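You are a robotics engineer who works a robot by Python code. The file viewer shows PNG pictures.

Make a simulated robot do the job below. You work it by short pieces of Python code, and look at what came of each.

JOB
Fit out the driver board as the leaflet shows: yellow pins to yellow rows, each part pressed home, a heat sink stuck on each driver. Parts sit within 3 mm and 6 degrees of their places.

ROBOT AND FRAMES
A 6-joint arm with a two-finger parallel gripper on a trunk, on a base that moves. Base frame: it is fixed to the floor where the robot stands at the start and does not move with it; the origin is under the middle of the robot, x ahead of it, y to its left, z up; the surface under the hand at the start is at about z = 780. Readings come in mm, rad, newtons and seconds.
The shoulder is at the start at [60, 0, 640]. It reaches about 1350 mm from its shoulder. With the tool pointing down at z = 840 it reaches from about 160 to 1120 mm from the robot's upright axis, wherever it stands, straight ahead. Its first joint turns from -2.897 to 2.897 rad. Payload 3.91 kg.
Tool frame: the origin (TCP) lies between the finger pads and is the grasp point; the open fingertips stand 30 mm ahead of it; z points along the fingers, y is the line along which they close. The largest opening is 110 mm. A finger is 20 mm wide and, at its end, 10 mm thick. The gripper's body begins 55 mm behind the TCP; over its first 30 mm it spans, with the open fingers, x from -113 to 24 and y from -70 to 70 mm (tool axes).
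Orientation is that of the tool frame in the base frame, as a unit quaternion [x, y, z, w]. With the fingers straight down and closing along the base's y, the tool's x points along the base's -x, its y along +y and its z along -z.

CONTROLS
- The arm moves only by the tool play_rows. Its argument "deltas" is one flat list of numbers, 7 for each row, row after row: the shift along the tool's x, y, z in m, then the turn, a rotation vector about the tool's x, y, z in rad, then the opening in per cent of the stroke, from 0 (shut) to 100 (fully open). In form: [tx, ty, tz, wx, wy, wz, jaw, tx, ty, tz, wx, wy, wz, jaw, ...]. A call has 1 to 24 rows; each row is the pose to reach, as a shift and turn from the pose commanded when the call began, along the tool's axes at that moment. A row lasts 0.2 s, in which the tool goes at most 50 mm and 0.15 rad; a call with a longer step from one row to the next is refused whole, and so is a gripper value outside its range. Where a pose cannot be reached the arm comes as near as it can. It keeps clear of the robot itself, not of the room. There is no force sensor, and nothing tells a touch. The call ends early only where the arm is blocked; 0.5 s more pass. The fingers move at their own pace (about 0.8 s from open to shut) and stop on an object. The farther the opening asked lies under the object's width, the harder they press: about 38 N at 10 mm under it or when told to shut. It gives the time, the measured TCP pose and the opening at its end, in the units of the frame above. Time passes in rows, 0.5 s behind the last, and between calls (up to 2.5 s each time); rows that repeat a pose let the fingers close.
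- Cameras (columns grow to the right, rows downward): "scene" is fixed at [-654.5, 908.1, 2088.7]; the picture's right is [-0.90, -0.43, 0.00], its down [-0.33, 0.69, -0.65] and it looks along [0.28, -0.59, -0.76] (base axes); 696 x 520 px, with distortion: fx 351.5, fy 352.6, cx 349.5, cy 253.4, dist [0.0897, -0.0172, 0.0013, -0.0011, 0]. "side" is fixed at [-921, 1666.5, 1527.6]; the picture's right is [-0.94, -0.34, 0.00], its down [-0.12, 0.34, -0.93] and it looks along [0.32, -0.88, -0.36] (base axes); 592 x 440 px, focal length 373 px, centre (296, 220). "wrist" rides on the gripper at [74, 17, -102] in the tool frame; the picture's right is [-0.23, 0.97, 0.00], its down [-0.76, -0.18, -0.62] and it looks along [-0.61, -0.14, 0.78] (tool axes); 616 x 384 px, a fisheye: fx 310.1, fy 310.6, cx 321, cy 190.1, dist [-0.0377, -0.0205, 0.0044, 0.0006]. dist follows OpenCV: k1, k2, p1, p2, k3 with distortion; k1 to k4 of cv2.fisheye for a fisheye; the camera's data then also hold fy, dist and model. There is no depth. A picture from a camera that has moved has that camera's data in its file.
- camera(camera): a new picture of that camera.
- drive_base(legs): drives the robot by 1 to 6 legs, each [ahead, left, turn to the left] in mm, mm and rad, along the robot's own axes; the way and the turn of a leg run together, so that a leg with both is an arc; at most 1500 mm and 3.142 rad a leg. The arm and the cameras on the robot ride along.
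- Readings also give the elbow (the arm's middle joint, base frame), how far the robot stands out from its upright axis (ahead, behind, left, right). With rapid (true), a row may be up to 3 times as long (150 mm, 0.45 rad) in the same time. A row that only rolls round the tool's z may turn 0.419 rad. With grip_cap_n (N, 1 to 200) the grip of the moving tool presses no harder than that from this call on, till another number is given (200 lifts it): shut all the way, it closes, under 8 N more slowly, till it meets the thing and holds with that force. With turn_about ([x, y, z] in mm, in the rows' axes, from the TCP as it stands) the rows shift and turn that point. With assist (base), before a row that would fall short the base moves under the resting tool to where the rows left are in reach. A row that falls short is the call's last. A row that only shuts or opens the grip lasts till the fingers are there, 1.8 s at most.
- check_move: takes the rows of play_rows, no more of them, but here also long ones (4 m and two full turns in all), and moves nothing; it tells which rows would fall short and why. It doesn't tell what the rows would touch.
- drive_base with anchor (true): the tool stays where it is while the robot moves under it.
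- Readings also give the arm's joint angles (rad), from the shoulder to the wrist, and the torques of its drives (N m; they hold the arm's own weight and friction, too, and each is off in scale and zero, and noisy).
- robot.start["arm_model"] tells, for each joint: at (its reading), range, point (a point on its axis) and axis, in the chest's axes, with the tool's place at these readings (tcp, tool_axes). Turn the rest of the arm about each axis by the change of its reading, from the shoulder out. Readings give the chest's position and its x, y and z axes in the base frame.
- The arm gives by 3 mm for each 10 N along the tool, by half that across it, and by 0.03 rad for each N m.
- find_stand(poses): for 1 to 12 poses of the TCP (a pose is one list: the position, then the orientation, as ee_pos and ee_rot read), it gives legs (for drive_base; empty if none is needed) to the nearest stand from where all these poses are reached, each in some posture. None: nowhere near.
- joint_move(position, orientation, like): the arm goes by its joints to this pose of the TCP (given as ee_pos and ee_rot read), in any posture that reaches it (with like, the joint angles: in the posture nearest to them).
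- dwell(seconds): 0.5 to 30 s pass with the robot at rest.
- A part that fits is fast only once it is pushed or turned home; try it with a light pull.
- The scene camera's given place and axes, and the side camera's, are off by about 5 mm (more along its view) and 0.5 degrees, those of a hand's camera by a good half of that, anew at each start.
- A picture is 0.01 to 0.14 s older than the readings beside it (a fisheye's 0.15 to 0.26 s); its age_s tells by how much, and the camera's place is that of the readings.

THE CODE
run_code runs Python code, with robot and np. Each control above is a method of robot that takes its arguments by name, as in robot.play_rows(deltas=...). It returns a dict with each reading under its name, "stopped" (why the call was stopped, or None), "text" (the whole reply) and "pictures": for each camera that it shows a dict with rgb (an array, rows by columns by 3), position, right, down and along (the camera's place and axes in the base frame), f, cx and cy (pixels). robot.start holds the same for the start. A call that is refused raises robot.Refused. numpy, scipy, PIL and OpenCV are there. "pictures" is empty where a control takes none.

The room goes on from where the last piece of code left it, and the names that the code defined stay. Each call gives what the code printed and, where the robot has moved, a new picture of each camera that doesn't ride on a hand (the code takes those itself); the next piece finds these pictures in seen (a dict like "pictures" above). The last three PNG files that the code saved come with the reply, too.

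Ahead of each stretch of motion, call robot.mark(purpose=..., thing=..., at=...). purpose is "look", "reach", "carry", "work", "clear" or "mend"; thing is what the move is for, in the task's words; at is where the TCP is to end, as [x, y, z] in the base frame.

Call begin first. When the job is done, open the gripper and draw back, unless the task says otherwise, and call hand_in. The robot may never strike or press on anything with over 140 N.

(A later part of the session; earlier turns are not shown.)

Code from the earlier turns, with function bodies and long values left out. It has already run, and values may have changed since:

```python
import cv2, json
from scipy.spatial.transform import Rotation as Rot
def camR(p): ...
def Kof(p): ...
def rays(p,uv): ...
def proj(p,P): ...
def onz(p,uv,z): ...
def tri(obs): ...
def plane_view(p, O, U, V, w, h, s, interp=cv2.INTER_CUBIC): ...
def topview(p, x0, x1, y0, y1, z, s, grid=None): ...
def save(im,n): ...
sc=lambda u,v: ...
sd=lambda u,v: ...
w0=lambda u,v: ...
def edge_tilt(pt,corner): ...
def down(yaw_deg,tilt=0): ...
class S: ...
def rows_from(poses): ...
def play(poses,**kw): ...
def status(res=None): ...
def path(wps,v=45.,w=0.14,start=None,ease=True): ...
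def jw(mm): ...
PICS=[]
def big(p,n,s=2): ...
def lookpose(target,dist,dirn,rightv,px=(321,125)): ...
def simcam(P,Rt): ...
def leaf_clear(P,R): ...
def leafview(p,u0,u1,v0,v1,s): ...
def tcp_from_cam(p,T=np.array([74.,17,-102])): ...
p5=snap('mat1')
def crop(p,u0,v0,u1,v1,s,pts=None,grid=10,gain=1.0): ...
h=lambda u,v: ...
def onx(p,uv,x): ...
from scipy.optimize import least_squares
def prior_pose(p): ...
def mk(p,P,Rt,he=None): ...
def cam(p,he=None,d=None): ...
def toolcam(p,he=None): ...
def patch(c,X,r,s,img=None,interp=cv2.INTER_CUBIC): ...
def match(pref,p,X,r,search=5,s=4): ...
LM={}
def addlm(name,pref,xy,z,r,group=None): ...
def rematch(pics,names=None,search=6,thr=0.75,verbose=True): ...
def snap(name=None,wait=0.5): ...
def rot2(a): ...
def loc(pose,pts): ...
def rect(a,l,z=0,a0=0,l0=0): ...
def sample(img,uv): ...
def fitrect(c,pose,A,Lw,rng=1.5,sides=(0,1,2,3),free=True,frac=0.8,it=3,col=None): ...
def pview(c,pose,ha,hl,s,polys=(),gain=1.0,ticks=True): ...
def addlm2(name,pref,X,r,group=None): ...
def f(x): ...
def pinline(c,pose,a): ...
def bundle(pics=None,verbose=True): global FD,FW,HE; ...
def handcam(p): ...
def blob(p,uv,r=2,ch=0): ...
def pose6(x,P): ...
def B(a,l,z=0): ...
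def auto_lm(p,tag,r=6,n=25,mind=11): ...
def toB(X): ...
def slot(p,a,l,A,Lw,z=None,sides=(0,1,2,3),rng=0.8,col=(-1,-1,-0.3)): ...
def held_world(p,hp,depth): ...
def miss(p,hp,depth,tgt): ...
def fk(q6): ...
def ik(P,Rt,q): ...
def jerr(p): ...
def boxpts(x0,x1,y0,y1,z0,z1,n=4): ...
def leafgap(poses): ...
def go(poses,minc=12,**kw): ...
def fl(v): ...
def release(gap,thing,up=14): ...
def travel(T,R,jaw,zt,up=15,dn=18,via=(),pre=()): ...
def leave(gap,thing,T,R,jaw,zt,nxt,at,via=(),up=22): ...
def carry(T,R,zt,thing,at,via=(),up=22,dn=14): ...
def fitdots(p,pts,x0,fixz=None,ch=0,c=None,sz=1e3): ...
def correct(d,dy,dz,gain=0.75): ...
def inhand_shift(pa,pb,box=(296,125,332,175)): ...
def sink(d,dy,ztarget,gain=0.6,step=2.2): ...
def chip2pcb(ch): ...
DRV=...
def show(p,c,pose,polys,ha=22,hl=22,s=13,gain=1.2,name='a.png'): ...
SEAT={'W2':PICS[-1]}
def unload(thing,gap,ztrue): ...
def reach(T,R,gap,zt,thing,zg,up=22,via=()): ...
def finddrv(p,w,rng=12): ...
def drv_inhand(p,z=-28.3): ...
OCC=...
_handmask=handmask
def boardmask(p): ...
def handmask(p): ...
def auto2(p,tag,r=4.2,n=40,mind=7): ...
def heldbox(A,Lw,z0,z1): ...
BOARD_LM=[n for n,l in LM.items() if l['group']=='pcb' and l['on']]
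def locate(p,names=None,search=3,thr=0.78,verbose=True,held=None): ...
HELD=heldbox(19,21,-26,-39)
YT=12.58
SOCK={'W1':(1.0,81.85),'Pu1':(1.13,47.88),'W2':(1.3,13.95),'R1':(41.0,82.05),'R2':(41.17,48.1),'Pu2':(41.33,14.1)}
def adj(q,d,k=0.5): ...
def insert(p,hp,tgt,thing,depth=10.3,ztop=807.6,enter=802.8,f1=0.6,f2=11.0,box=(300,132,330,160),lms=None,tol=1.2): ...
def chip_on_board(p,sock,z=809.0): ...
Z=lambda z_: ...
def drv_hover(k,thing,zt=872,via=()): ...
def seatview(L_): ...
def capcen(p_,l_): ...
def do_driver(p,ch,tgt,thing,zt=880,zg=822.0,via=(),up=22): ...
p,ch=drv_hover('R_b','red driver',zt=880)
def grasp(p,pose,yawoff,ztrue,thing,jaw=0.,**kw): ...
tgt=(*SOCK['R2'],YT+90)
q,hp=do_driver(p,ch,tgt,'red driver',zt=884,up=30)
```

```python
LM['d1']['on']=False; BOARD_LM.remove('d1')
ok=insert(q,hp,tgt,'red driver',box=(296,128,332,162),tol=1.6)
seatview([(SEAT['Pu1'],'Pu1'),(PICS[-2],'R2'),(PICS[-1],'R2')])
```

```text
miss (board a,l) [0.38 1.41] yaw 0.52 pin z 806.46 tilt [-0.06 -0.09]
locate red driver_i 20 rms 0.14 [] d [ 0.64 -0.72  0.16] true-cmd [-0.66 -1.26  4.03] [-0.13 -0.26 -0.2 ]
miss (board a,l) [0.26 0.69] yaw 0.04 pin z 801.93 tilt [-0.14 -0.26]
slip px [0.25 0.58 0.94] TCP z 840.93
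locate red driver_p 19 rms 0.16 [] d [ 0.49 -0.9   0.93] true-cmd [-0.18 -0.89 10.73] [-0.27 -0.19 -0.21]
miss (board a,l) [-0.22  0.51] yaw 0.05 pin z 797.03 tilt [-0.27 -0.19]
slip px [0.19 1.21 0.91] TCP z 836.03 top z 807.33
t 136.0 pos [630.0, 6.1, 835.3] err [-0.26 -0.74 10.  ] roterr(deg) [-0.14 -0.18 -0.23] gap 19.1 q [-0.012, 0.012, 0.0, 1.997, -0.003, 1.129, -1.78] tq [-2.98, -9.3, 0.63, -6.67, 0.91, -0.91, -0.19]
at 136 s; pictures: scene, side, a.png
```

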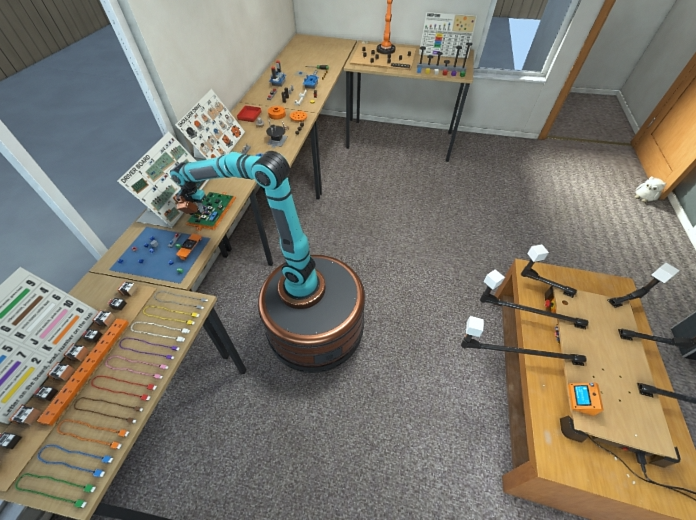

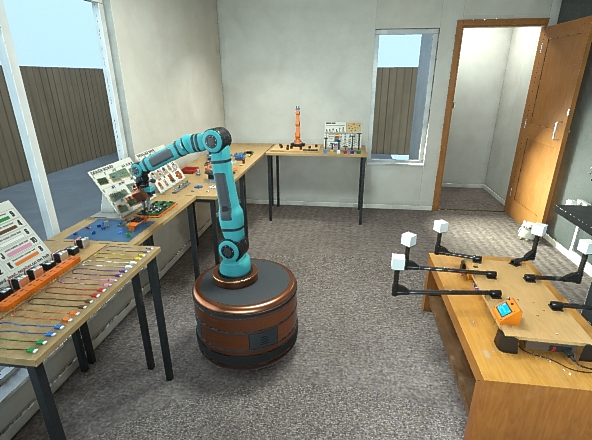

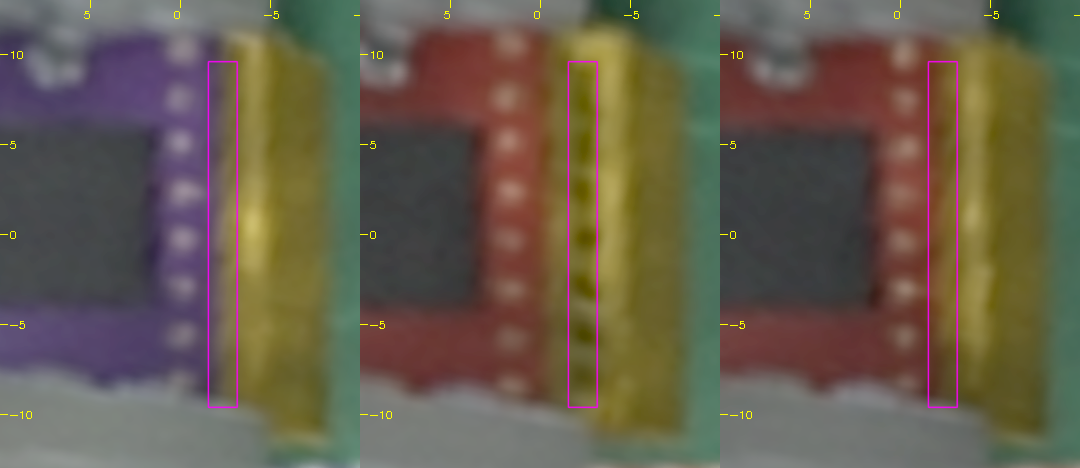

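```python
OCC['df1'][4]=14.5; SEAT['R2']=PICS[-1]
unload('red driver',26,836.5)
DRV['R_a'][:2]=[736.2,330.8]
p,ch=drv_hover('R_a','red driver',zt=868)
```

```text
Traceback (most recent call last):
  File "code73", line 5, in <module>
    p,ch=drv_hover('R_a','red driver',zt=868)
         ~~~~~~~~~^^^^^^^^^^^^^^^^^^^^^^^^^^^
  File "code61", line 9, in drv_hover
    reach(np.r_[w[:2],837],down(w[3]+90),30,zt,thing,822.3,via=via)
    ~~~~~^^^^^^^^^^^^^^^^^^^^^^^^^^^^^^^^^^^^^^^^^^^^^^^^^^^^^^^^^^
  File "code55", line 9, in reach
    go(travel(np.array(T,float),R,jw(gap),zt,up=up,via=via))
    ~~^^^^^^^^^^^^^^^^^^^^^^^^^^^^^^^^^^^^^^^^^^^^^^^^^^^^^^
  File "code43", line 12, in go
    g=leafgap(poses); assert g>minc,('leaflet gap',g)
                             ^^^^^^
AssertionError: ('leaflet gap', np.float64(1.9923557543535535))
at 137 s; pictures: scene, side
```

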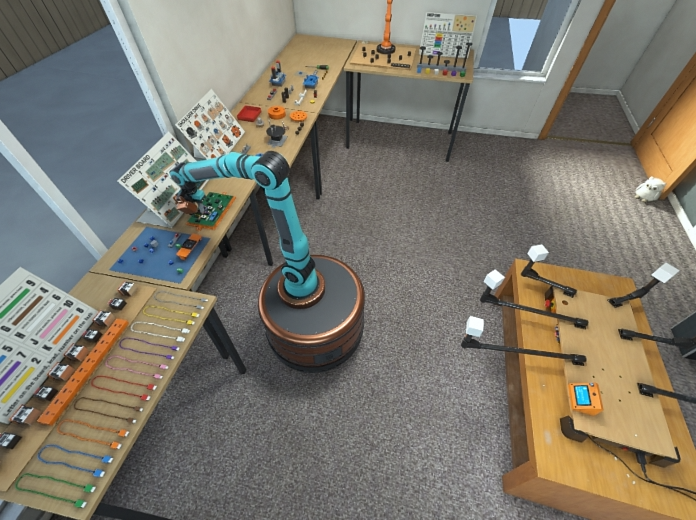

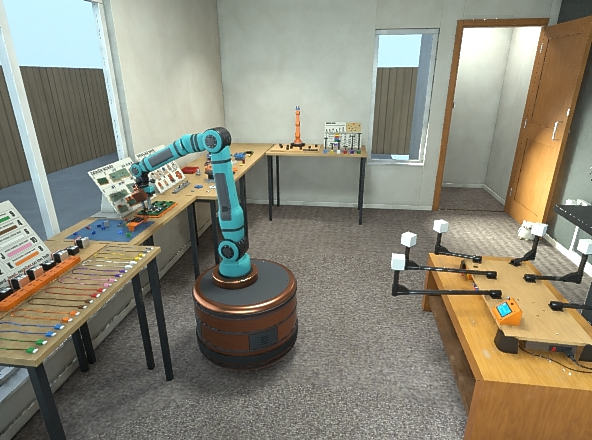

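```python
_travel=travel
def travel(T,R,jaw,zt,up=15,dn=18,via=(),pre=()):
    pp=_travel(T,R,jaw,zt,up,dn,via,pre)
    if via or leafgap(pp)>28: return pp
    best=(leafgap(pp),pp)
    for x_ in (660,645,630,615):
        t=np.clip((165-S.p[1])/(T[1]-S.p[1]),0.1,0.9); Rm=S.R@Rot.from_rotvec(t*Rot.from_matrix(S.R.T@R).as_rotvec()).as_matrix()
        p2=_travel(T,R,jaw,zt,up,dn,[(np.array([x_,165,zt]),Rm,S.jaw*(1-t)+jaw*t)],pre); g=leafgap(p2)
        if g>best[0]+1: best=(g,p2)
        if g>28: break
    return best[1]
p,ch=drv_hover('R_a','red driver',zt=868)
```

```text
t 141.2 pos [734.5, 329.1, 836.9] err [-1.7 -1.7 -0.1] roterr(deg) [-0.32  0.02 -0.12] gap 30.2 q [-0.454, 0.297, 0.0, 1.63, -0.003, 1.211, -1.005] tq [-1.58, -45.43, 0.65, -20.6, 0.35, -0.26, -0.2]
[735.84 330.16 793.3   -6.94] [ 9.62 11.  ] 0.04643781470834551
dots [736.17 330.9  792.    -5.61] [0.4 0.2 0.3 0.2 0.2 0.3 0.3 0.6 0.2 0.3 0.5 0.2 0.  0.6 0.4 0.1]
at 141 s; pictures: scene, side, a.png
```

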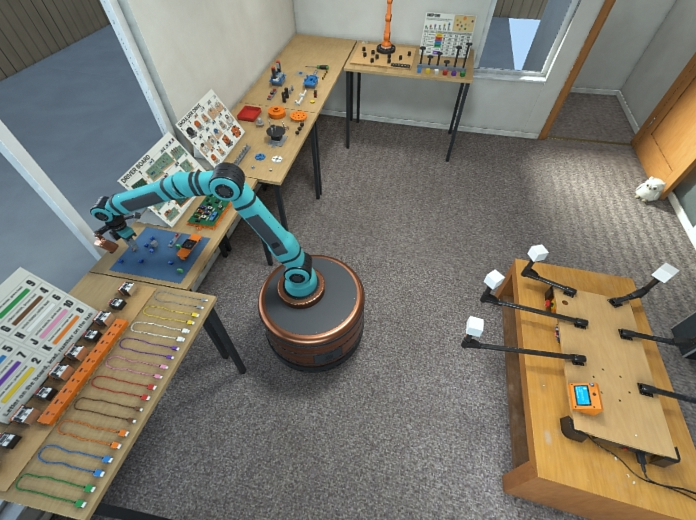

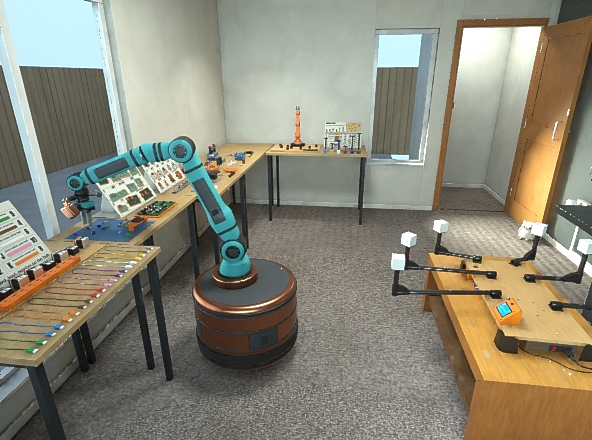

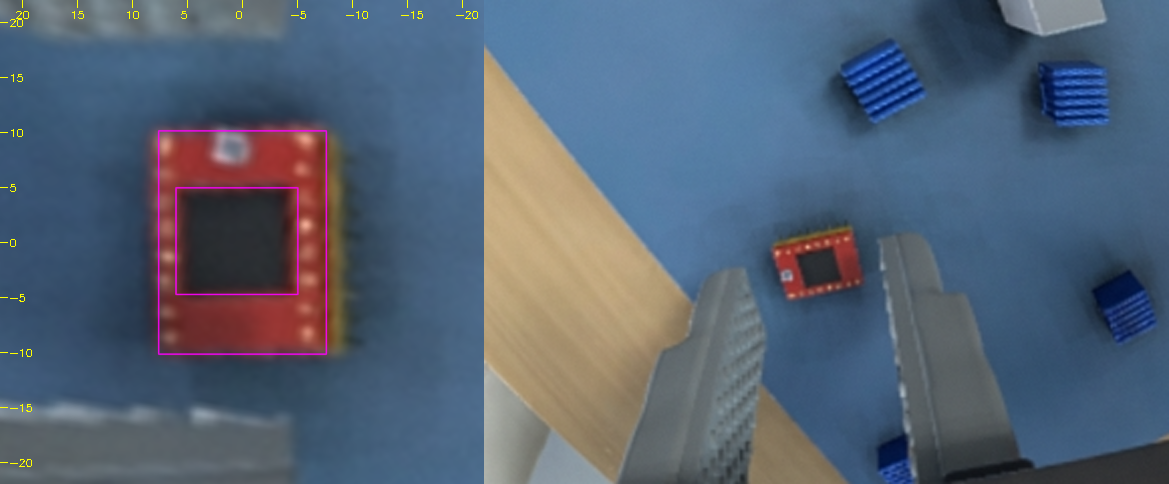

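```python
ch[3]=-5.8; pRa=p
tgt=(*SOCK['R1'],YT+90)
q,hp=do_driver(p,ch,tgt,'red driver',zt=878,up=30,zg=821.7)
```

```text
t 142.5 pos [736.0, 330.9, 820.8] err [-0.48 -0.33 -0.2 ] roterr(deg) [-0.24  0.09 -0.04] gap 19.0 q [-0.457, 0.309, 0.0, 1.642, -0.003, 1.19, -1.012] tq [-1.93, -46.54, 0.64, -20.48, 0.38, -0.14, -0.12]
t 146.4 pos [622.1, 41.2, 846.7] err [-0.78  2.3   1.5 ] roterr(deg) [-0.09  0.07 -0.08] gap 19.0 q [-0.073, -0.007, 0.0, 1.995, -0.002, 1.152, -1.716] tq [-1.66, -26.33, 0.87, -20.06, 0.38, -0.12, -0.16]
locate red driver_s 10 rms 0.08 [] d [ 0.21 -0.87  0.42] true-cmd [-0.85  1.95  1.74] [-0.11  0.08 -0.15]
chip in hand [  0.04  -0.02 -27.2   -3.68] [11.44  9.68] 0.073
dots [  0.35   0.13 -27.69   3.38] [1.5 1.  1.  0.5 0.2 0.4 5.  4.2 2.3 5. ]
hp [  0.35   0.13 -28.2    2.37]
miss (board a,l) [ 0.32 -2.3 ] yaw -2.22 pin z 808.44 tilt [-0.11  0.08]
at 146 s; pictures: scene, side, a.png
```

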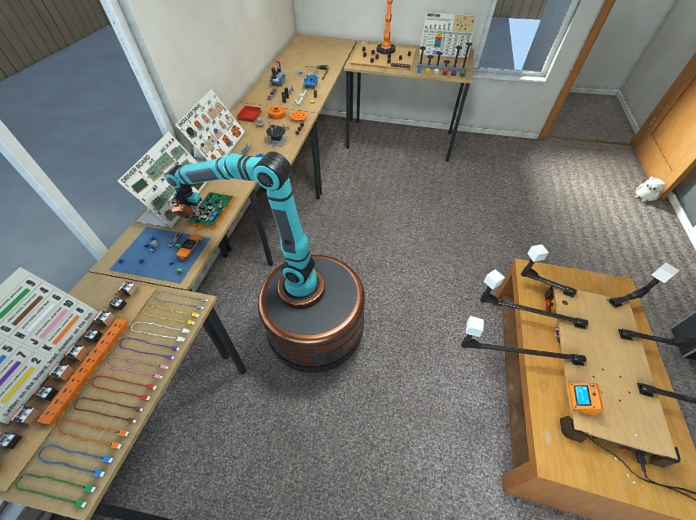

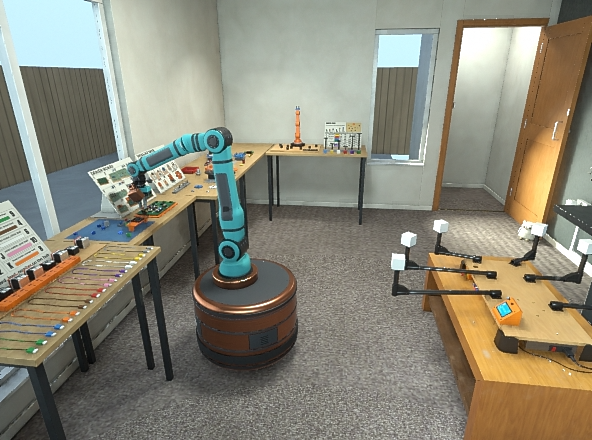

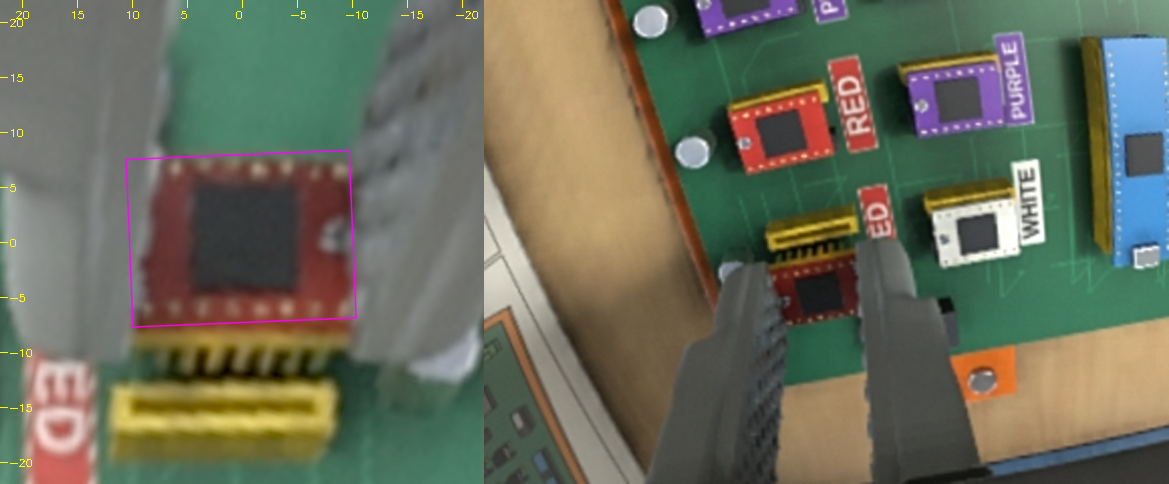

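```python
hp=(0.03,-0.1,-28.2,0.0)
ok=insert(q,hp,tgt,'red driver',box=(296,128,332,162),tol=1.6)
seatview([(SEAT['R2'],'R2'),(PICS[-2],'R1'),(PICS[-1],'R1')])
```

```text
miss (board a,l) [ 0.09 -1.99] yaw 0.15 pin z 808.44 tilt [-0.11  0.08]
locate red driver_c 9 rms 0.10 [] d [-0.16 -0.92 -0.07] true-cmd [-0.79  1.63  1.55] [-0.11  0.08 -0.25]
miss (board a,l) [ 0.07 -0.69] yaw 0.14 pin z 805.98 tilt [-0.11  0.08]
locate red driver_i 11 rms 0.07 [] d [0.03 0.52 0.38] true-cmd [-0.98  1.02  4.2 ] [-0.06  0.05 -0.31]
miss (board a,l) [ 0.34 -0.14] yaw 0.12 pin z 802.10 tilt [-0.06  0.05]
slip px [-0.01 -0.16  0.95] TCP z 840.60
locate red driver_p 9 rms 0.13 [] d [-0.08 -0.66 -0.27] true-cmd [-0.68  1.08 10.4 ] [ 0.05 -0.27 -0.33]
miss (board a,l) [-0.19 -0.17] yaw 0.14 pin z 796.70 tilt [ 0.05 -0.27]
slip px [-0.04  0.04  0.84] TCP z 835.20 top z 807.00
t 150.3 pos [622.8, 39.8, 835.4] err [-0.34  1.85 10.6 ] roterr(deg) [ 0.11 -0.23 -0.27] gap 19.0 q [-0.068, 0.002, 0.0, 2.011, 0.0, 1.124, -1.719] tq [-0.79, -10.52, 0.54, -8.3, 0.03, -0.95, -0.18]
at 150 s; pictures: scene, side, a.png
```

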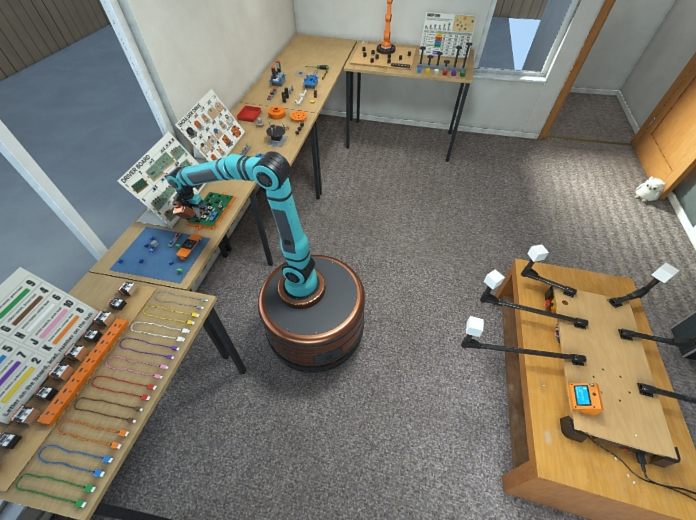

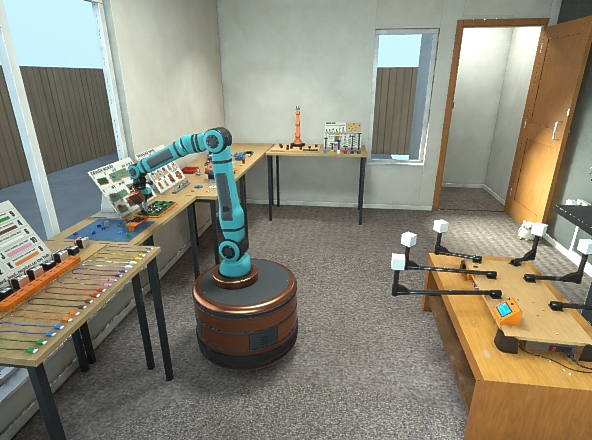

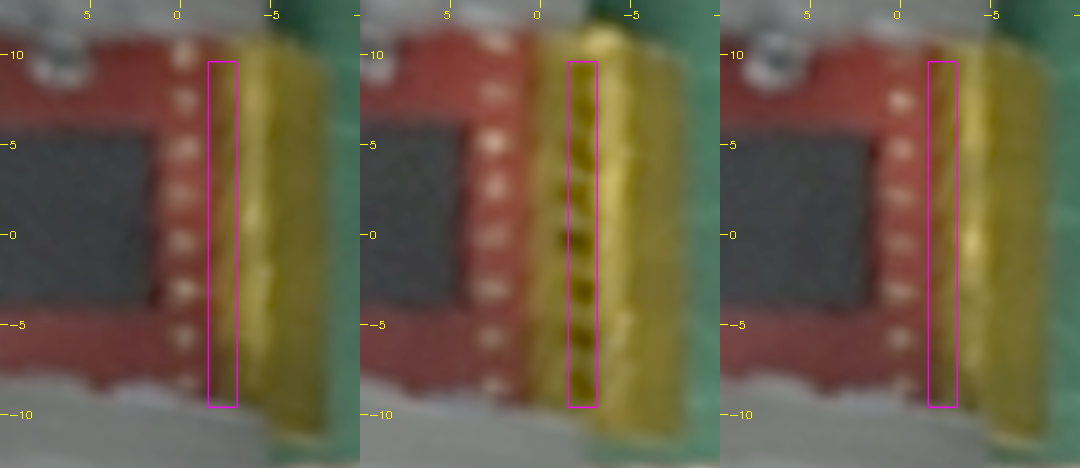

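```python
OCC['df0'][4]=14.5; SEAT['R1']=PICS[-1]
byname={p_['name']:p_ for p_ in PICS}
MATP=[byname[n] for n in ('mat2c','nano_h','nano_h3','radio_h','Wa_h','Wb_h','P_a_h','P_b_h','R_b_h','R_a_h')]
def blueness(p):
    if 'blue' not in p:
        a=p['rgb'].astype(np.float32); p['blue']=(a[...,2]-a[...,1])/(a[...,2]+12)
    return p['blue']
def box8(pose,A,Lw,H): return np.r_[loc(pose,rect(A,Lw,0)),loc(pose,rect(A,Lw,H))]
def sil_points(p,c,X,feat,thr=None,rad=26):
    u0,v0=proj(c,X)[0]
    if not(10<u0<606 and 8<v0<370): return None
    s=4; g=np.mgrid[-rad:rad:1/s,-rad:rad:1/s]; uv=np.stack([u0+g[1],v0+g[0]],-1)
    F=cv2.GaussianBlur(sample(feat,uv),(0,0),1.5); hm=sample(_handmask(p).astype(np.float32),uv)>50
    hm|=(uv[...,1]<2)
    inn=np.median(F[rad*s-12:rad*s+12,rad*s-12:rad*s+12]); out=np.median(np.r_[F[0],F[-1],F[:,0],F[:,-1]])
    if inn-out<0.1: return None
    m=(F>(inn+out)/2).astype(np.uint8); m=cv2.morphologyEx(m,cv2.MORPH_CLOSE,np.ones((9,9),np.uint8)); n,lab=cv2.connectedComponents(m); k=lab[rad*s,rad*s]
    if k==0: return None
    ct=max(cv2.findContours((lab==k).astype(np.uint8),cv2.RETR_EXTERNAL,cv2.CHAIN_APPROX_NONE)[0],key=len)[:,0]
    ok=~hm[ct[:,1],ct[:,0]]
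    if ok.mean()<0.6: return None
    return uv[ct[ok,1],ct[ok,0]][::4]
def hull_dist(uvb,pts):
    Hh=uvb[cv2.convexHull(uvb.astype(np.float32),returnPoints=False)[:,0]]; E=np.roll(Hh,-1,0)-Hh; N=np.c_[E[:,1],-E[:,0]]; N/=np.linalg.norm(N,axis=1)[:,None]
    N*=np.sign(((Hh-Hh.mean(0))*N).sum(1))[:,None]
    return ((pts[:,None]-Hh[None])*N[None]).sum(2).max(1)
HS={'H1':[713,244,-1],'H2':[705,290,12],'H3':[658,304,-4],'H4':[652,371,15],'H5':[730,406,15],'H6':[529,322,-2]}
ZM=782.
ob=[]
for k,v in HS.items():
    for p_ in MATP:
        pts=sil_points(p_,cam(p_),[v[0],v[1],789],blueness(p_))
        if pts is not None: ob.append((k,p_,pts))
print([(k,p_['name']) for k,p_,_ in ob])
keys=list(HS); pn=[p_['name'] for p_ in MATP]
def f(x):
    out=[x[22:]/0.7,[(x[21]-ZM)/1.5]]
    for k,p_,pts in ob:
        i=keys.index(k); j=pn.index(p_['name']); d=x[22+3*j:25+3*j]
        out.append(hull_dist(proj(cam(p_),box8((x[3*i],x[3*i+1],x[21],x[3*i+2]),*x[18:21])-d),pts)/1.5)
    return np.concatenate(out)
s=least_squares(f,np.r_[np.ravel(list(HS.values())),14,14,13,ZM,np.zeros(3*len(pn))],loss='soft_l1',f_scale=0.5,max_nfev=30)
print(s.x[:18].reshape(-1,3),s.x[18:22],np.median(np.abs(s.fun))*1.5); print(s.x[22:].reshape(-1,3).T)
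for i,k in enumerate(keys): HS[k]=s.x[3*i:3*i+3].copy()
HD=s.x[18:21].copy()
def wire(im,c,P,u0,v0,s_,col=(255,0,255)):
    uv=(proj(c,P)-[u0,v0]+0.5)*s_
    for i,j in [(0,1),(1,2),(2,3),(3,0),(4,5),(5,6),(6,7),(7,4),(0,4),(1,5),(2,6),(3,7)]:
        cv2.line(im,tuple(np.round(uv[i]*16).astype(int).tolist()),tuple(np.round(uv[j]*16).astype(int).tolist()),col,1,cv2.LINE_AA,4)
def cropat(p,c,X,r,s_,boxes=(),gain=1.5):
    u,v=np.round(proj(c,X)[0]).astype(int); u0=int(np.clip(u-r,0,616-2*r)); v0=int(np.clip(v-r,0,384-2*r)); im=crop(p,u0,v0,u0+2*r,v0+2*r,s_,grid=0,gain=gain)
    for b in boxes: wire(im,c,b,u0,v0,s_)
    return im
save(np.hstack([cropat(byname[n],cam(byname[n]),[*HS[k][:2],789],28,7) for k,n in (('H6','P_b_h'),('H1','nano_h'),('H4','P_a_h'),('H5','nano_h'))]),'a.png')
```

```text
[('H1', 'mat2c'), ('H1', 'nano_h'), ('H1', 'nano_h3'), ('H1', 'R_b_h'), ('H2', 'mat2c'), ('H2', 'nano_h'), ('H2', 'P_a_h'), ('H2', 'R_b_h'), ('H2', 'R_a_h'), ('H3', 'mat2c'), ('H3', 'nano_h3'), ('H3', 'P_a_h'), ('H3', 'P_b_h'), ('H3', 'R_b_h'), ('H3', 'R_a_h'), ('H4', 'mat2c'), ('H4', 'radio_h'), ('H4', 'Wb_h'), ('H4', 'P_b_h'), ('H4', 'R_b_h'), ('H4', 'R_a_h'), ('H5', 'mat2c'), ('H5', 'nano_h'), ('H5', 'Wb_h'), ('H5', 'P_a_h'), ('H5', 'P_b_h'), ('H5', 'R_b_h'), ('H6', 'nano_h3'), ('H6', 'radio_h'), ('H6', 'Wb_h'), ('H6', 'P_a_h'), ('H6', 'P_b_h'), ('H6', 'R_b_h')]
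[[714.87 245.53  -2.03]
 [706.12 290.88  12.65]
 [661.23 305.48  -8.85]
 [654.63 372.95  15.37]
 [733.47 411.79  15.31]
 [529.01 323.1   -2.79]] [ 13.96  14.14  10.87 781.23] 0.28272678660154416
[[-0.4  -0.71 -0.02  0.52 -0.   -0.03  0.5  -0.18  0.99 -0.12]
 [ 0.51  0.2  -0.3   0.    0.    0.36 -0.72 -0.22 -0.34  0.37]
 [-0.69 -0.16  0.25  0.64 -0.    0.22  0.19 -0.1  -0.33  0.04]]
at 150 s; pictures: a.png
```

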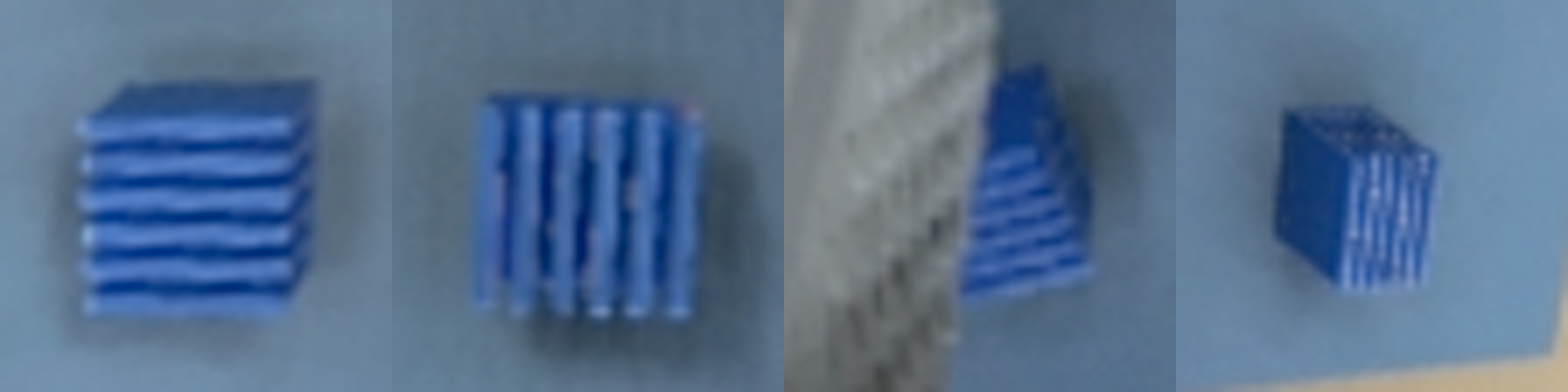

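```python
PD={n:s.x[22+3*j:25+3*j].copy() for j,n in enumerate(pn)}
def greyness(p):
    a=p['rgb'].astype(np.float32); return (a[...,0]/(a[...,2]+5))
ob=[]
for p_ in MATP+[p5]:
    pts=sil_points(p_,cam(p_),[668,273,797],greyness(p_),rad=46)
    if pts is not None: ob.append((p_,pts))
print([p_['name'] for p_,_ in ob])
def f(x): return np.concatenate([hull_dist(proj(cam(p_),box8((x[0],x[1],x[6],x[2]),*x[3:6])-PD.get(p_['name'],0)),pts) for p_,pts in ob]+[[(x[6]-783)/3]])
s2=least_squares(f,[668,273,3,16,22,26,785],loss='soft_l1',f_scale=0.5); print(s2.x,np.median(np.abs(s2.fun)))
RL=s2.x.copy()
bx=box8((RL[0],RL[1],RL[6],RL[2]),*RL[3:6])
save(np.vstack([np.hstack([cropat(byname[n],cam(byname[n]),bx.mean(0),44,4,b,gain=1.3) for n in ('mat1','mat2c','nano_h3','P_a_h')]) for b in ([],[bx])]),'a.png')
```

```text
['mat2c', 'nano_h3', 'P_a_h', 'R_b_h', 'mat1']
[667.02 272.81   3.49  15.88  22.96  24.68 788.45] 0.26019076764121335
at 150 s; pictures: a.png
```

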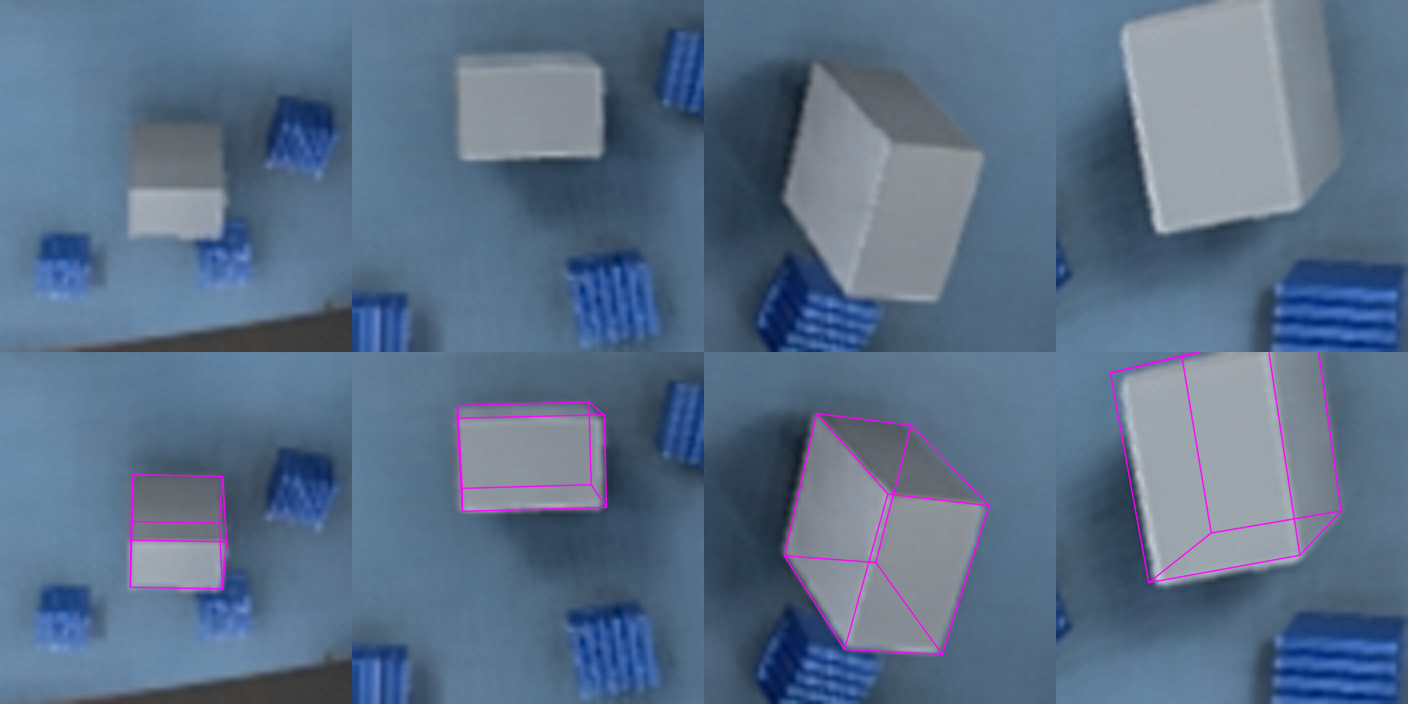

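```python
HZ=781.2
def hs_fit(p,c,v,z=HZ,fix=None):
    pts=sil_points(p,c,[v[0],v[1],z+6],blueness(p),rad=34)
    f=lambda x:np.r_[hull_dist(proj(c,box8((x[0],x[1],z,x[2]),14,14.1,11)),pts),[] if fix is None else (x[1:]-fix)*3]
    s=least_squares(f,v,loss='soft_l1',f_scale=0.5); return s.x,float(np.median(np.abs(s.fun)))
def hs_hover(k,zt=872,up=22):
    v=HS[k]
    reach(np.r_[v[:2],836],down(v[2]+90),22,zt,'heat sink',816.2,up=up)
    p=snap(k+'_h'); status(); x,e=hs_fit(p,cam(p),v); print(k,x,'moved',x-v,e)
    bx=box8((x[0],x[1],HZ,x[2]),14,14.1,11)
    save(np.hstack([cropat(p,cam(p),bx.mean(0),30,7,[bx]),cv2.resize(p['rgb'][0:240,150:490],(595,420),interpolation=cv2.INTER_CUBIC)]),'a.png')
    return p,x
unload('red driver',26,836.0)
p,x=hs_hover('H1',868)
```

```text
t 154.7 pos [715.3, 246.9, 835.5] err [ 0.43  1.37 -0.5 ] roterr(deg) [ 0.    0.   -0.08] gap 22.1 q [-0.36, 0.216, 0.0, 1.744, -0.002, 1.178, -1.173] tq [-1.67, -40.77, 0.52, -20.39, 0.38, -0.14, -0.12]
H1 [715.27 245.56  -1.66] moved [0.41 0.03 0.36] 0.33812170928716234
at 155 s; pictures: scene, side, a.png
```

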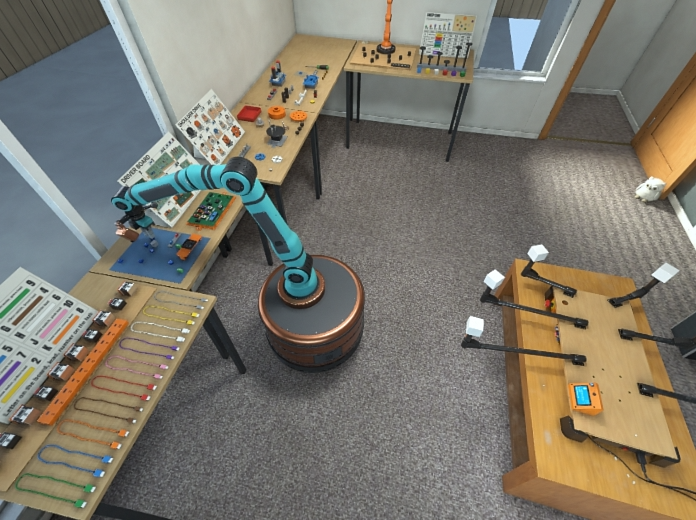

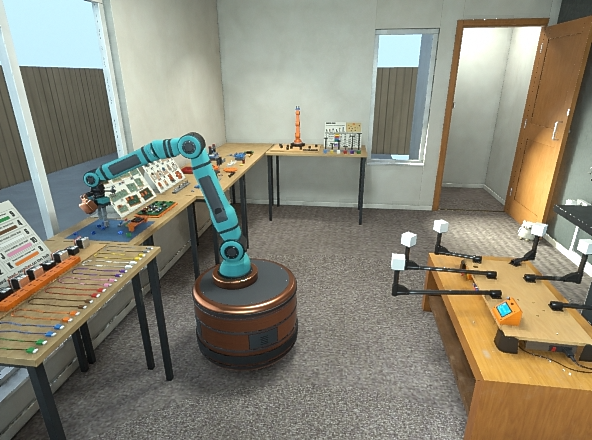

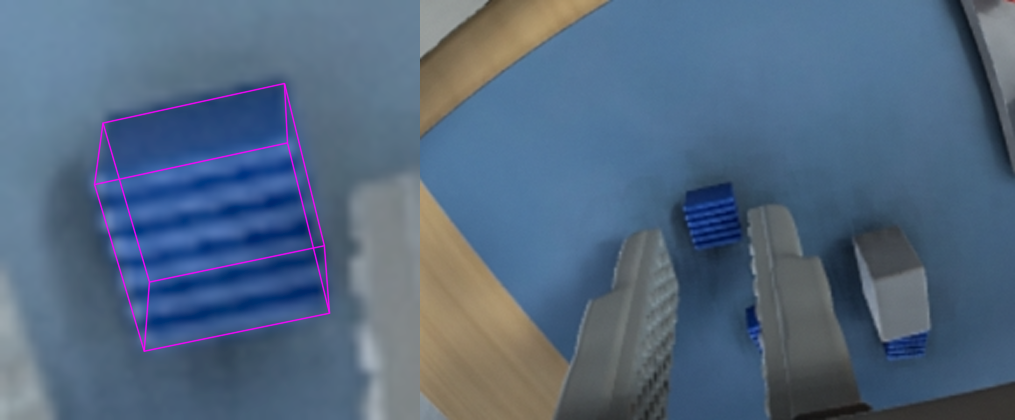

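```python
def hs_inhand(q,zb):
    hc=handcam(q); a=np.arange(-16,14,0.05); P=np.stack([np.c_[a,np.full_like(a,l_),np.full_like(a,zb+11)] for l_ in np.linspace(-4,4,9)])
    pr=sample(blueness(q),proj(hc,P.reshape(-1,3)).reshape(9,-1,2)).mean(0)
    inn=np.median(pr[(a>-4)&(a<4)]); 
    def edge(sgn):
        m=(a*sgn>3); aa=a[m][::sgn]; pp=pr[m][::sgn]; out=np.median(pp[-30:]); th=(inn+out)/2; k=np.where(pp>th)[0].max(); return aa[k]
    far=edge(1); near=edge(-1); C=hc['position']; H_=C[2]-(zb+11)
    nb=C[0]+(near-C[0])*(H_+11)/H_
    print('heat sink edges: far top %.2f near bottom %.2f'%(far,nb)); return ((far+nb)/2,0.0,zb+11,0.0)
def hs_carry(p,x,k,zt=874,up=26):
    global HELD
    HELD=heldbox(18,15,-23,-37)
    grasp(p,[x[0],x[1],0,x[2]],90,816.5,'heat sink'); assert 11.5<S.last['finger_gap']<15
    zb=HZ-0.5*(816.3+S.last['ee_pos'][2])
    tgt=(*SOCK[k],YT+90); T=B(tgt[0],tgt[1],848.3)
    carry(T,down(YT+90),zt,'heat sink',np.r_[T[:2],844],up=up)
    q=snap('hs_'+k+'_s'); status(); locate(q); hp=hs_inhand(q,zb); miss(q,hp,11,tgt)
    save(np.hstack([cropat(q,handcam(q),[0,0,-30],36,6,[box8((hp[0],0,zb,0),14,14,11)]),cv2.resize(q['rgb'][0:240,150:490],(612,432),interpolation=cv2.INTER_CUBIC)]),'a.png')
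    return q,hp,tgt
q,hp,tgt=hs_carry(p,x,'R1')
```

```text
t 156.2 pos [714.8, 246.3, 816.2] err [-0.07  1.2   0.4 ] roterr(deg) [-0.24  0.08  0.04] gap 12.7 q [-0.361, 0.227, 0.0, 1.768, -0.003, 1.145, -1.18] tq [-1.86, -41.58, 0.72, -19.87, 0.46, -0.18, -0.22]
t 159.9 pos [622.9, 38.9, 848.2] err [ 0.32 -0.   -0.1 ] roterr(deg) [-0.18  0.14 -0.4 ] gap 12.7 q [-0.07, -0.007, 0.0, 1.993, -0.002, 1.154, -1.712] tq [-1.69, -26.32, 1.04, -20.05, 0.36, -0.08, -0.14]
locate hs_R1_s 13 rms 0.09 [] d [ 0.34  0.19 -0.58] true-cmd [ 0.38  0.49 -0.61] [-0.13  0.09 -0.41]
heat sink edges: far top 7.80 near bottom -8.19
miss (board a,l) [-0.41 -0.14] yaw 0.41 pin z 812.64 tilt [-0.13  0.09]
at 160 s; pictures: scene, side, a.png
```

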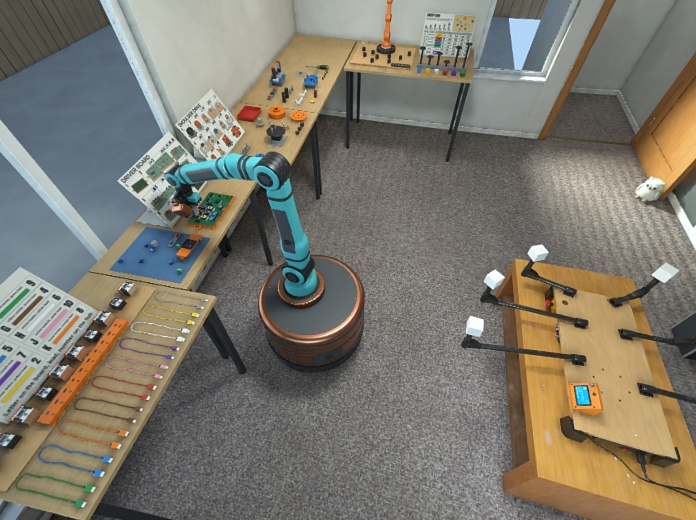

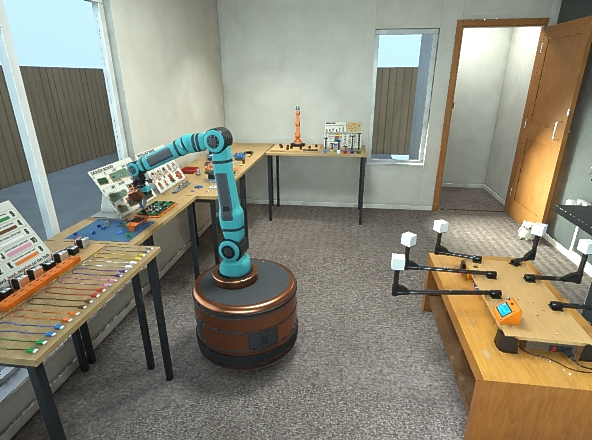

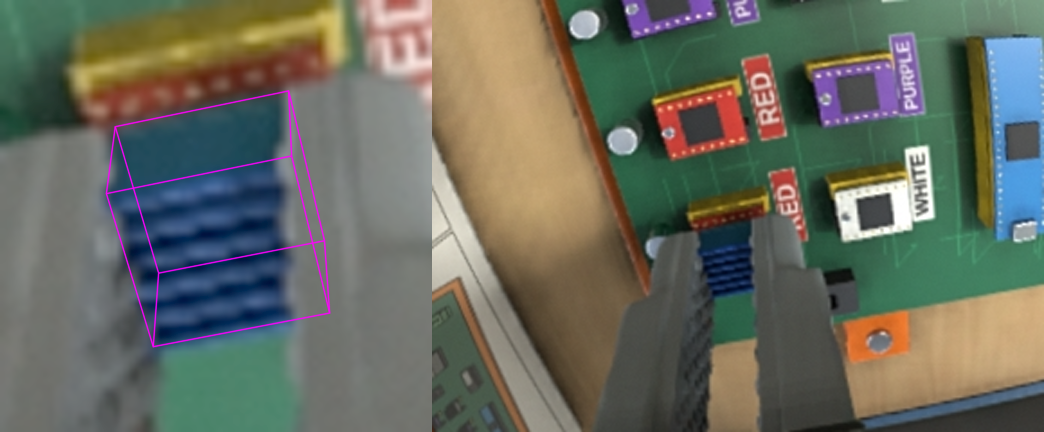

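```python
def hs_press(q,hp,tgt,over=9.5):
    d,dy,z=miss(q,hp,11,tgt); zc=808.6+11-hp[2]
    robot.mark(purpose='work',thing='heat sink',at=fl(np.r_[S.p[:2]+d,zc]))
    R=Rot.from_euler('z',dy*0.6,degrees=True).as_matrix()@S.R; P=S.p+np.r_[adj(q,d,0.3),0]
    zz=[P[2]-1.0,zc+0.8,zc-1.8,zc-5.5,zc-over]
    play([(np.r_[P[:2],z_],R,S.jaw) for z_ in zz])
    q2=snap(q['name'][:-1]+'p'); locate(q2); miss(q2,hp,11,tgt); print('slip px',inhand_shift(q,q2,(303,136,328,160)),'TCP z %.2f'%cam(q2)['P'][2]); status()
    return q2
q2=hs_press(q,hp,tgt)
zc=cam(q2)['P'][2]; P=S.p.copy()
play([(np.r_[P[:2],z_],S.R,0) for z_ in (zc-4,zc,zc+1.3)])
q3=snap('hs_pull'); locate(q3); status(); print('TCP z',cam(q3)['P'][2],'cmd',S.p[2],inhand_shift(q2,q3,(303,136,328,160)))
save(np.hstack([crop(q_,270,95,360,185,6,gain=1.4) for q_ in (q2,q3)]),'a.png')
```

```text
miss (board a,l) [-0.41 -0.14] yaw 0.41 pin z 812.64 tilt [-0.13  0.09]
locate hs_R1_p 13 rms 0.11 [] d [ 0.12 -0.07 -0.02] true-cmd [-1.16  0.39  8.33] [-0.12  0.15 -0.18]
miss (board a,l) [ 1.33 -0.34] yaw -0.07 pin z 807.43 tilt [-0.12  0.15]
slip px [0.07 0.02 0.97] TCP z 842.48
t 161.6 pos [620.9, 38.5, 843.0] err [-1.51 -0.32  8.85] roterr(deg) [-0.11  0.23 -0.16] gap 12.7 q [-0.07, -0.002, 0.0, 2.0, -0.002, 1.147, -1.721] tq [-1.31, -12.07, 0.56, -10.12, 0.36, -1.12, -0.2]
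locate hs_pull 12 rms 0.10 [] d [ 0.19 -0.37  0.17] true-cmd [-0.77 -0.96  0.55] [-0.13  0.07 -0.19]
t 163.2 pos [621.2, 37.2, 845.0] err [-1.21 -1.62  1.22] roterr(deg) [-0.09  0.07 -0.16] gap 12.7 q [-0.068, -0.007, 0.0, 1.998, -0.002, 1.148, -1.724] tq [-1.93, -26.54, 0.58, -20.17, 0.38, -0.09, -0.18]
TCP z 844.337427794466 cmd 843.7830771794835 [-0.05 -0.02  0.98]
at 163 s; pictures: scene, side, a.png
```

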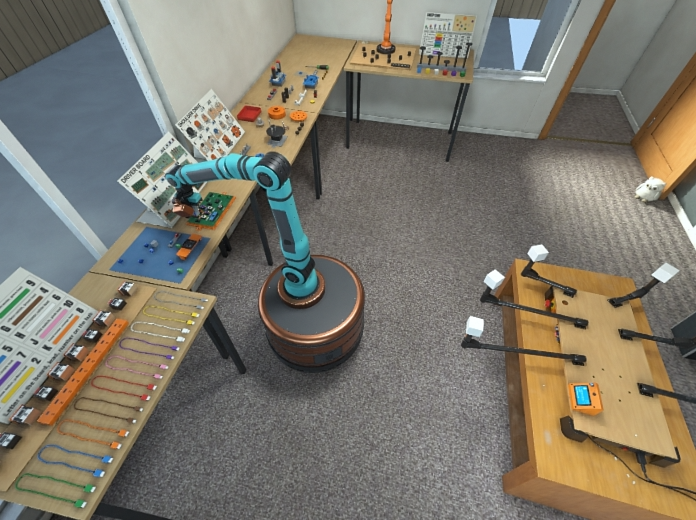

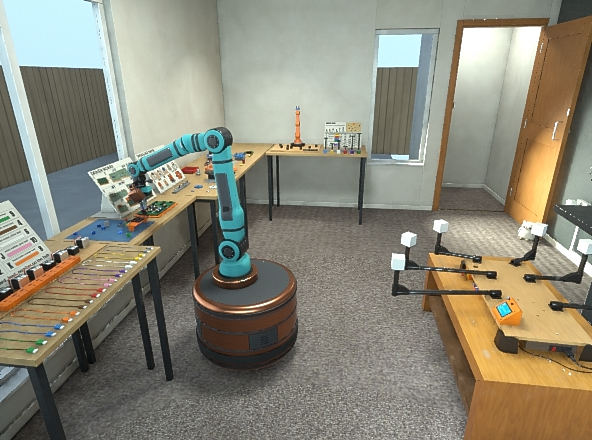

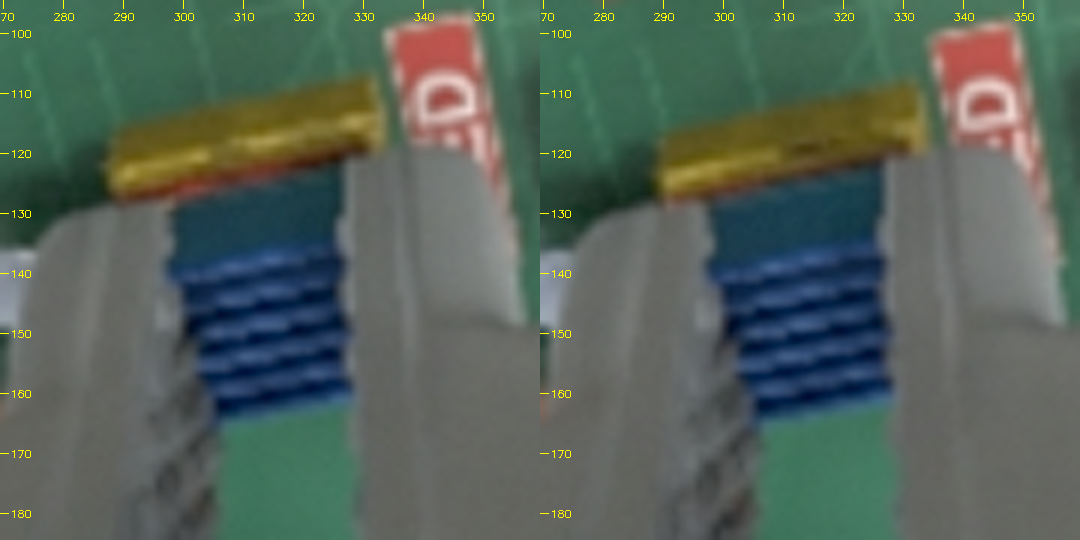

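```python
d,dy,z=miss(q3,hp,11,tgt)
robot.mark(purpose='mend',thing='heat sink',at=fl(np.r_[S.p[:2]+d,842.5]))
P=S.p+np.r_[d*0.85,0]; R=S.R
play([(P+[0,0,0.3],R,0),(P+[0,0,-0.2],R,0)])
q4=snap('hs_c'); locate(q4); d,dy,z=miss(q4,hp,11,tgt)
P=S.p+np.r_[d*0.5,0]
play([(np.r_[P[:2],z_],R,0) for z_ in (842,840.5)])
q5=snap('hs_l'); locate(q5); miss(q5,hp,11,tgt); status()
play([(np.r_[P[:2],z_],R,0) for z_ in (837.5,834.5,832)])
q6=snap('hs_p'); locate(q6); miss(q6,hp,11,tgt); status()
q7=snap('hs_p2',2.0); locate(q7); miss(q7,hp,11,tgt); status(); print(inhand_shift(q,q7,(303,136,328,160)))
```

```text
miss (board a,l) [1.19 1.07] yaw -0.05 pin z 809.29 tilt [-0.13  0.07]
locate hs_c 12 rms 0.14 [] d [ 0.35 -0.33 -0.22] true-cmd [-0.76  0.25  0.67] [-0.13  0.08 -0.21]
miss (board a,l) [-0.09 -1.01] yaw -0.04 pin z 809.21 tilt [-0.13  0.08]
locate hs_l 4 rms 0.13 [] d [-0.77  0.16  0.31] true-cmd [-0.81  0.37  1.79] [ 0.    0.24 -0.2 ]
miss (board a,l) [ 0.06 -0.74] yaw -0.05 pin z 807.24 tilt [0.   0.24]
t 165.5 pos [622.9, 39.8, 841.4] err [-0.38  0.37  0.9 ] roterr(deg) [ 0.05  0.25 -0.07] gap 12.7 q [-0.07, -0.003, 0.0, 1.998, 0.002, 1.147, -1.724] tq [0.1, -24.09, 0.7, -19.32, -0.29, -0.38, -0.16]
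locate hs_p 11 rms 0.12 [] d [ 0.56 -0.7   0.33] true-cmd [-0.97  0.47 10.33] [-0.11  0.02 -0.17]
miss (board a,l) [ 0.08 -0.77] yaw -0.08 pin z 807.28 tilt [-0.11  0.02]
t 166.9 pos [622.8, 39.9, 841.3] err [-0.48  0.47  9.3 ] roterr(deg) [-0.09  0.07 -0.16] gap 12.7 q [-0.072, -0.002, 0.0, 1.998, -0.002, 1.143, -1.721] tq [-0.94, -10.21, 0.75, -6.98, 0.18, -0.5, -0.12]
locate hs_p2 11 rms 0.12 [] d [ 0.5  -0.69  0.35] true-cmd [-0.94  0.47 10.34] [-0.12  0.03 -0.17]
miss (board a,l) [ 0.06 -0.77] yaw -0.07 pin z 807.30 tilt [-0.12  0.03]
t 168.9 pos [622.9, 39.9, 841.3] err [-0.38  0.47  9.3 ] roterr(deg) [-0.09  0.07 -0.16] gap 12.7 q [-0.072, -0.002, 0.0, 1.998, -0.002, 1.143, -1.721] tq [-1.21, -10.37, 0.81, -6.85, 0.22, -0.64, -0.15]
[0.21 0.01 0.94]
at 169 s; pictures: scene, side
```

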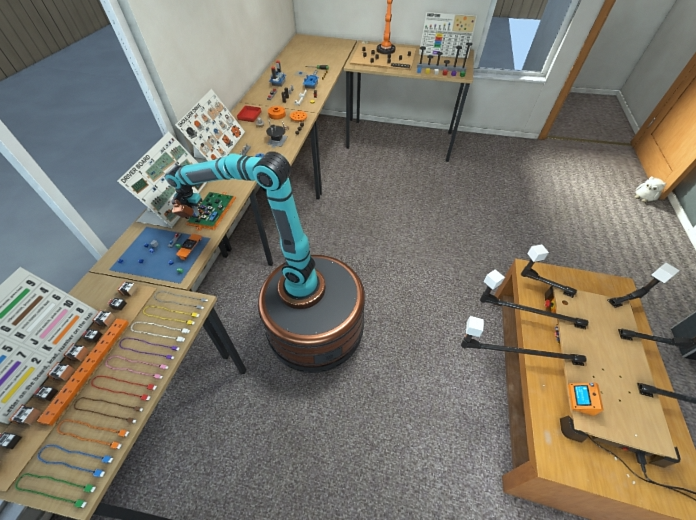

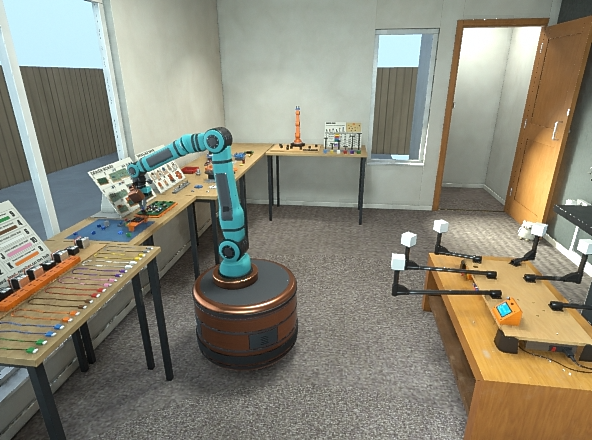

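```python
play([(np.r_[P[:2],z_],R,0) for z_ in (837,841,842.5)])
q8=snap('hs_u1'); locate(q8); miss(q8,hp,11,tgt); status()
if cam(q8)['P'][2]<842.7:
    play([(np.r_[P[:2],z_],R,0) for z_ in (843.5,)])
    q9=snap('hs_u2'); locate(q9); miss(q9,hp,11,tgt); status()
```

```text
locate hs_u1 11 rms 0.13 [] d [ 0.4  -0.54  0.31] true-cmd [-0.76  0.13  0.67] [-0.13  0.07 -0.15]
miss (board a,l) [-0.01 -0.39] yaw -0.10 pin z 808.12 tilt [-0.13  0.07]
t 170.2 pos [622.1, 40.4, 842.8] err [-1.18  0.97  0.3 ] roterr(deg) [-0.09  0.07 -0.07] gap 12.7 q [-0.072, -0.005, 0.0, 1.998, -0.002, 1.147, -1.721] tq [-1.78, -26.71, 0.42, -19.63, 0.35, -0.07, -0.14]
at 170 s; pictures: scene, side
```

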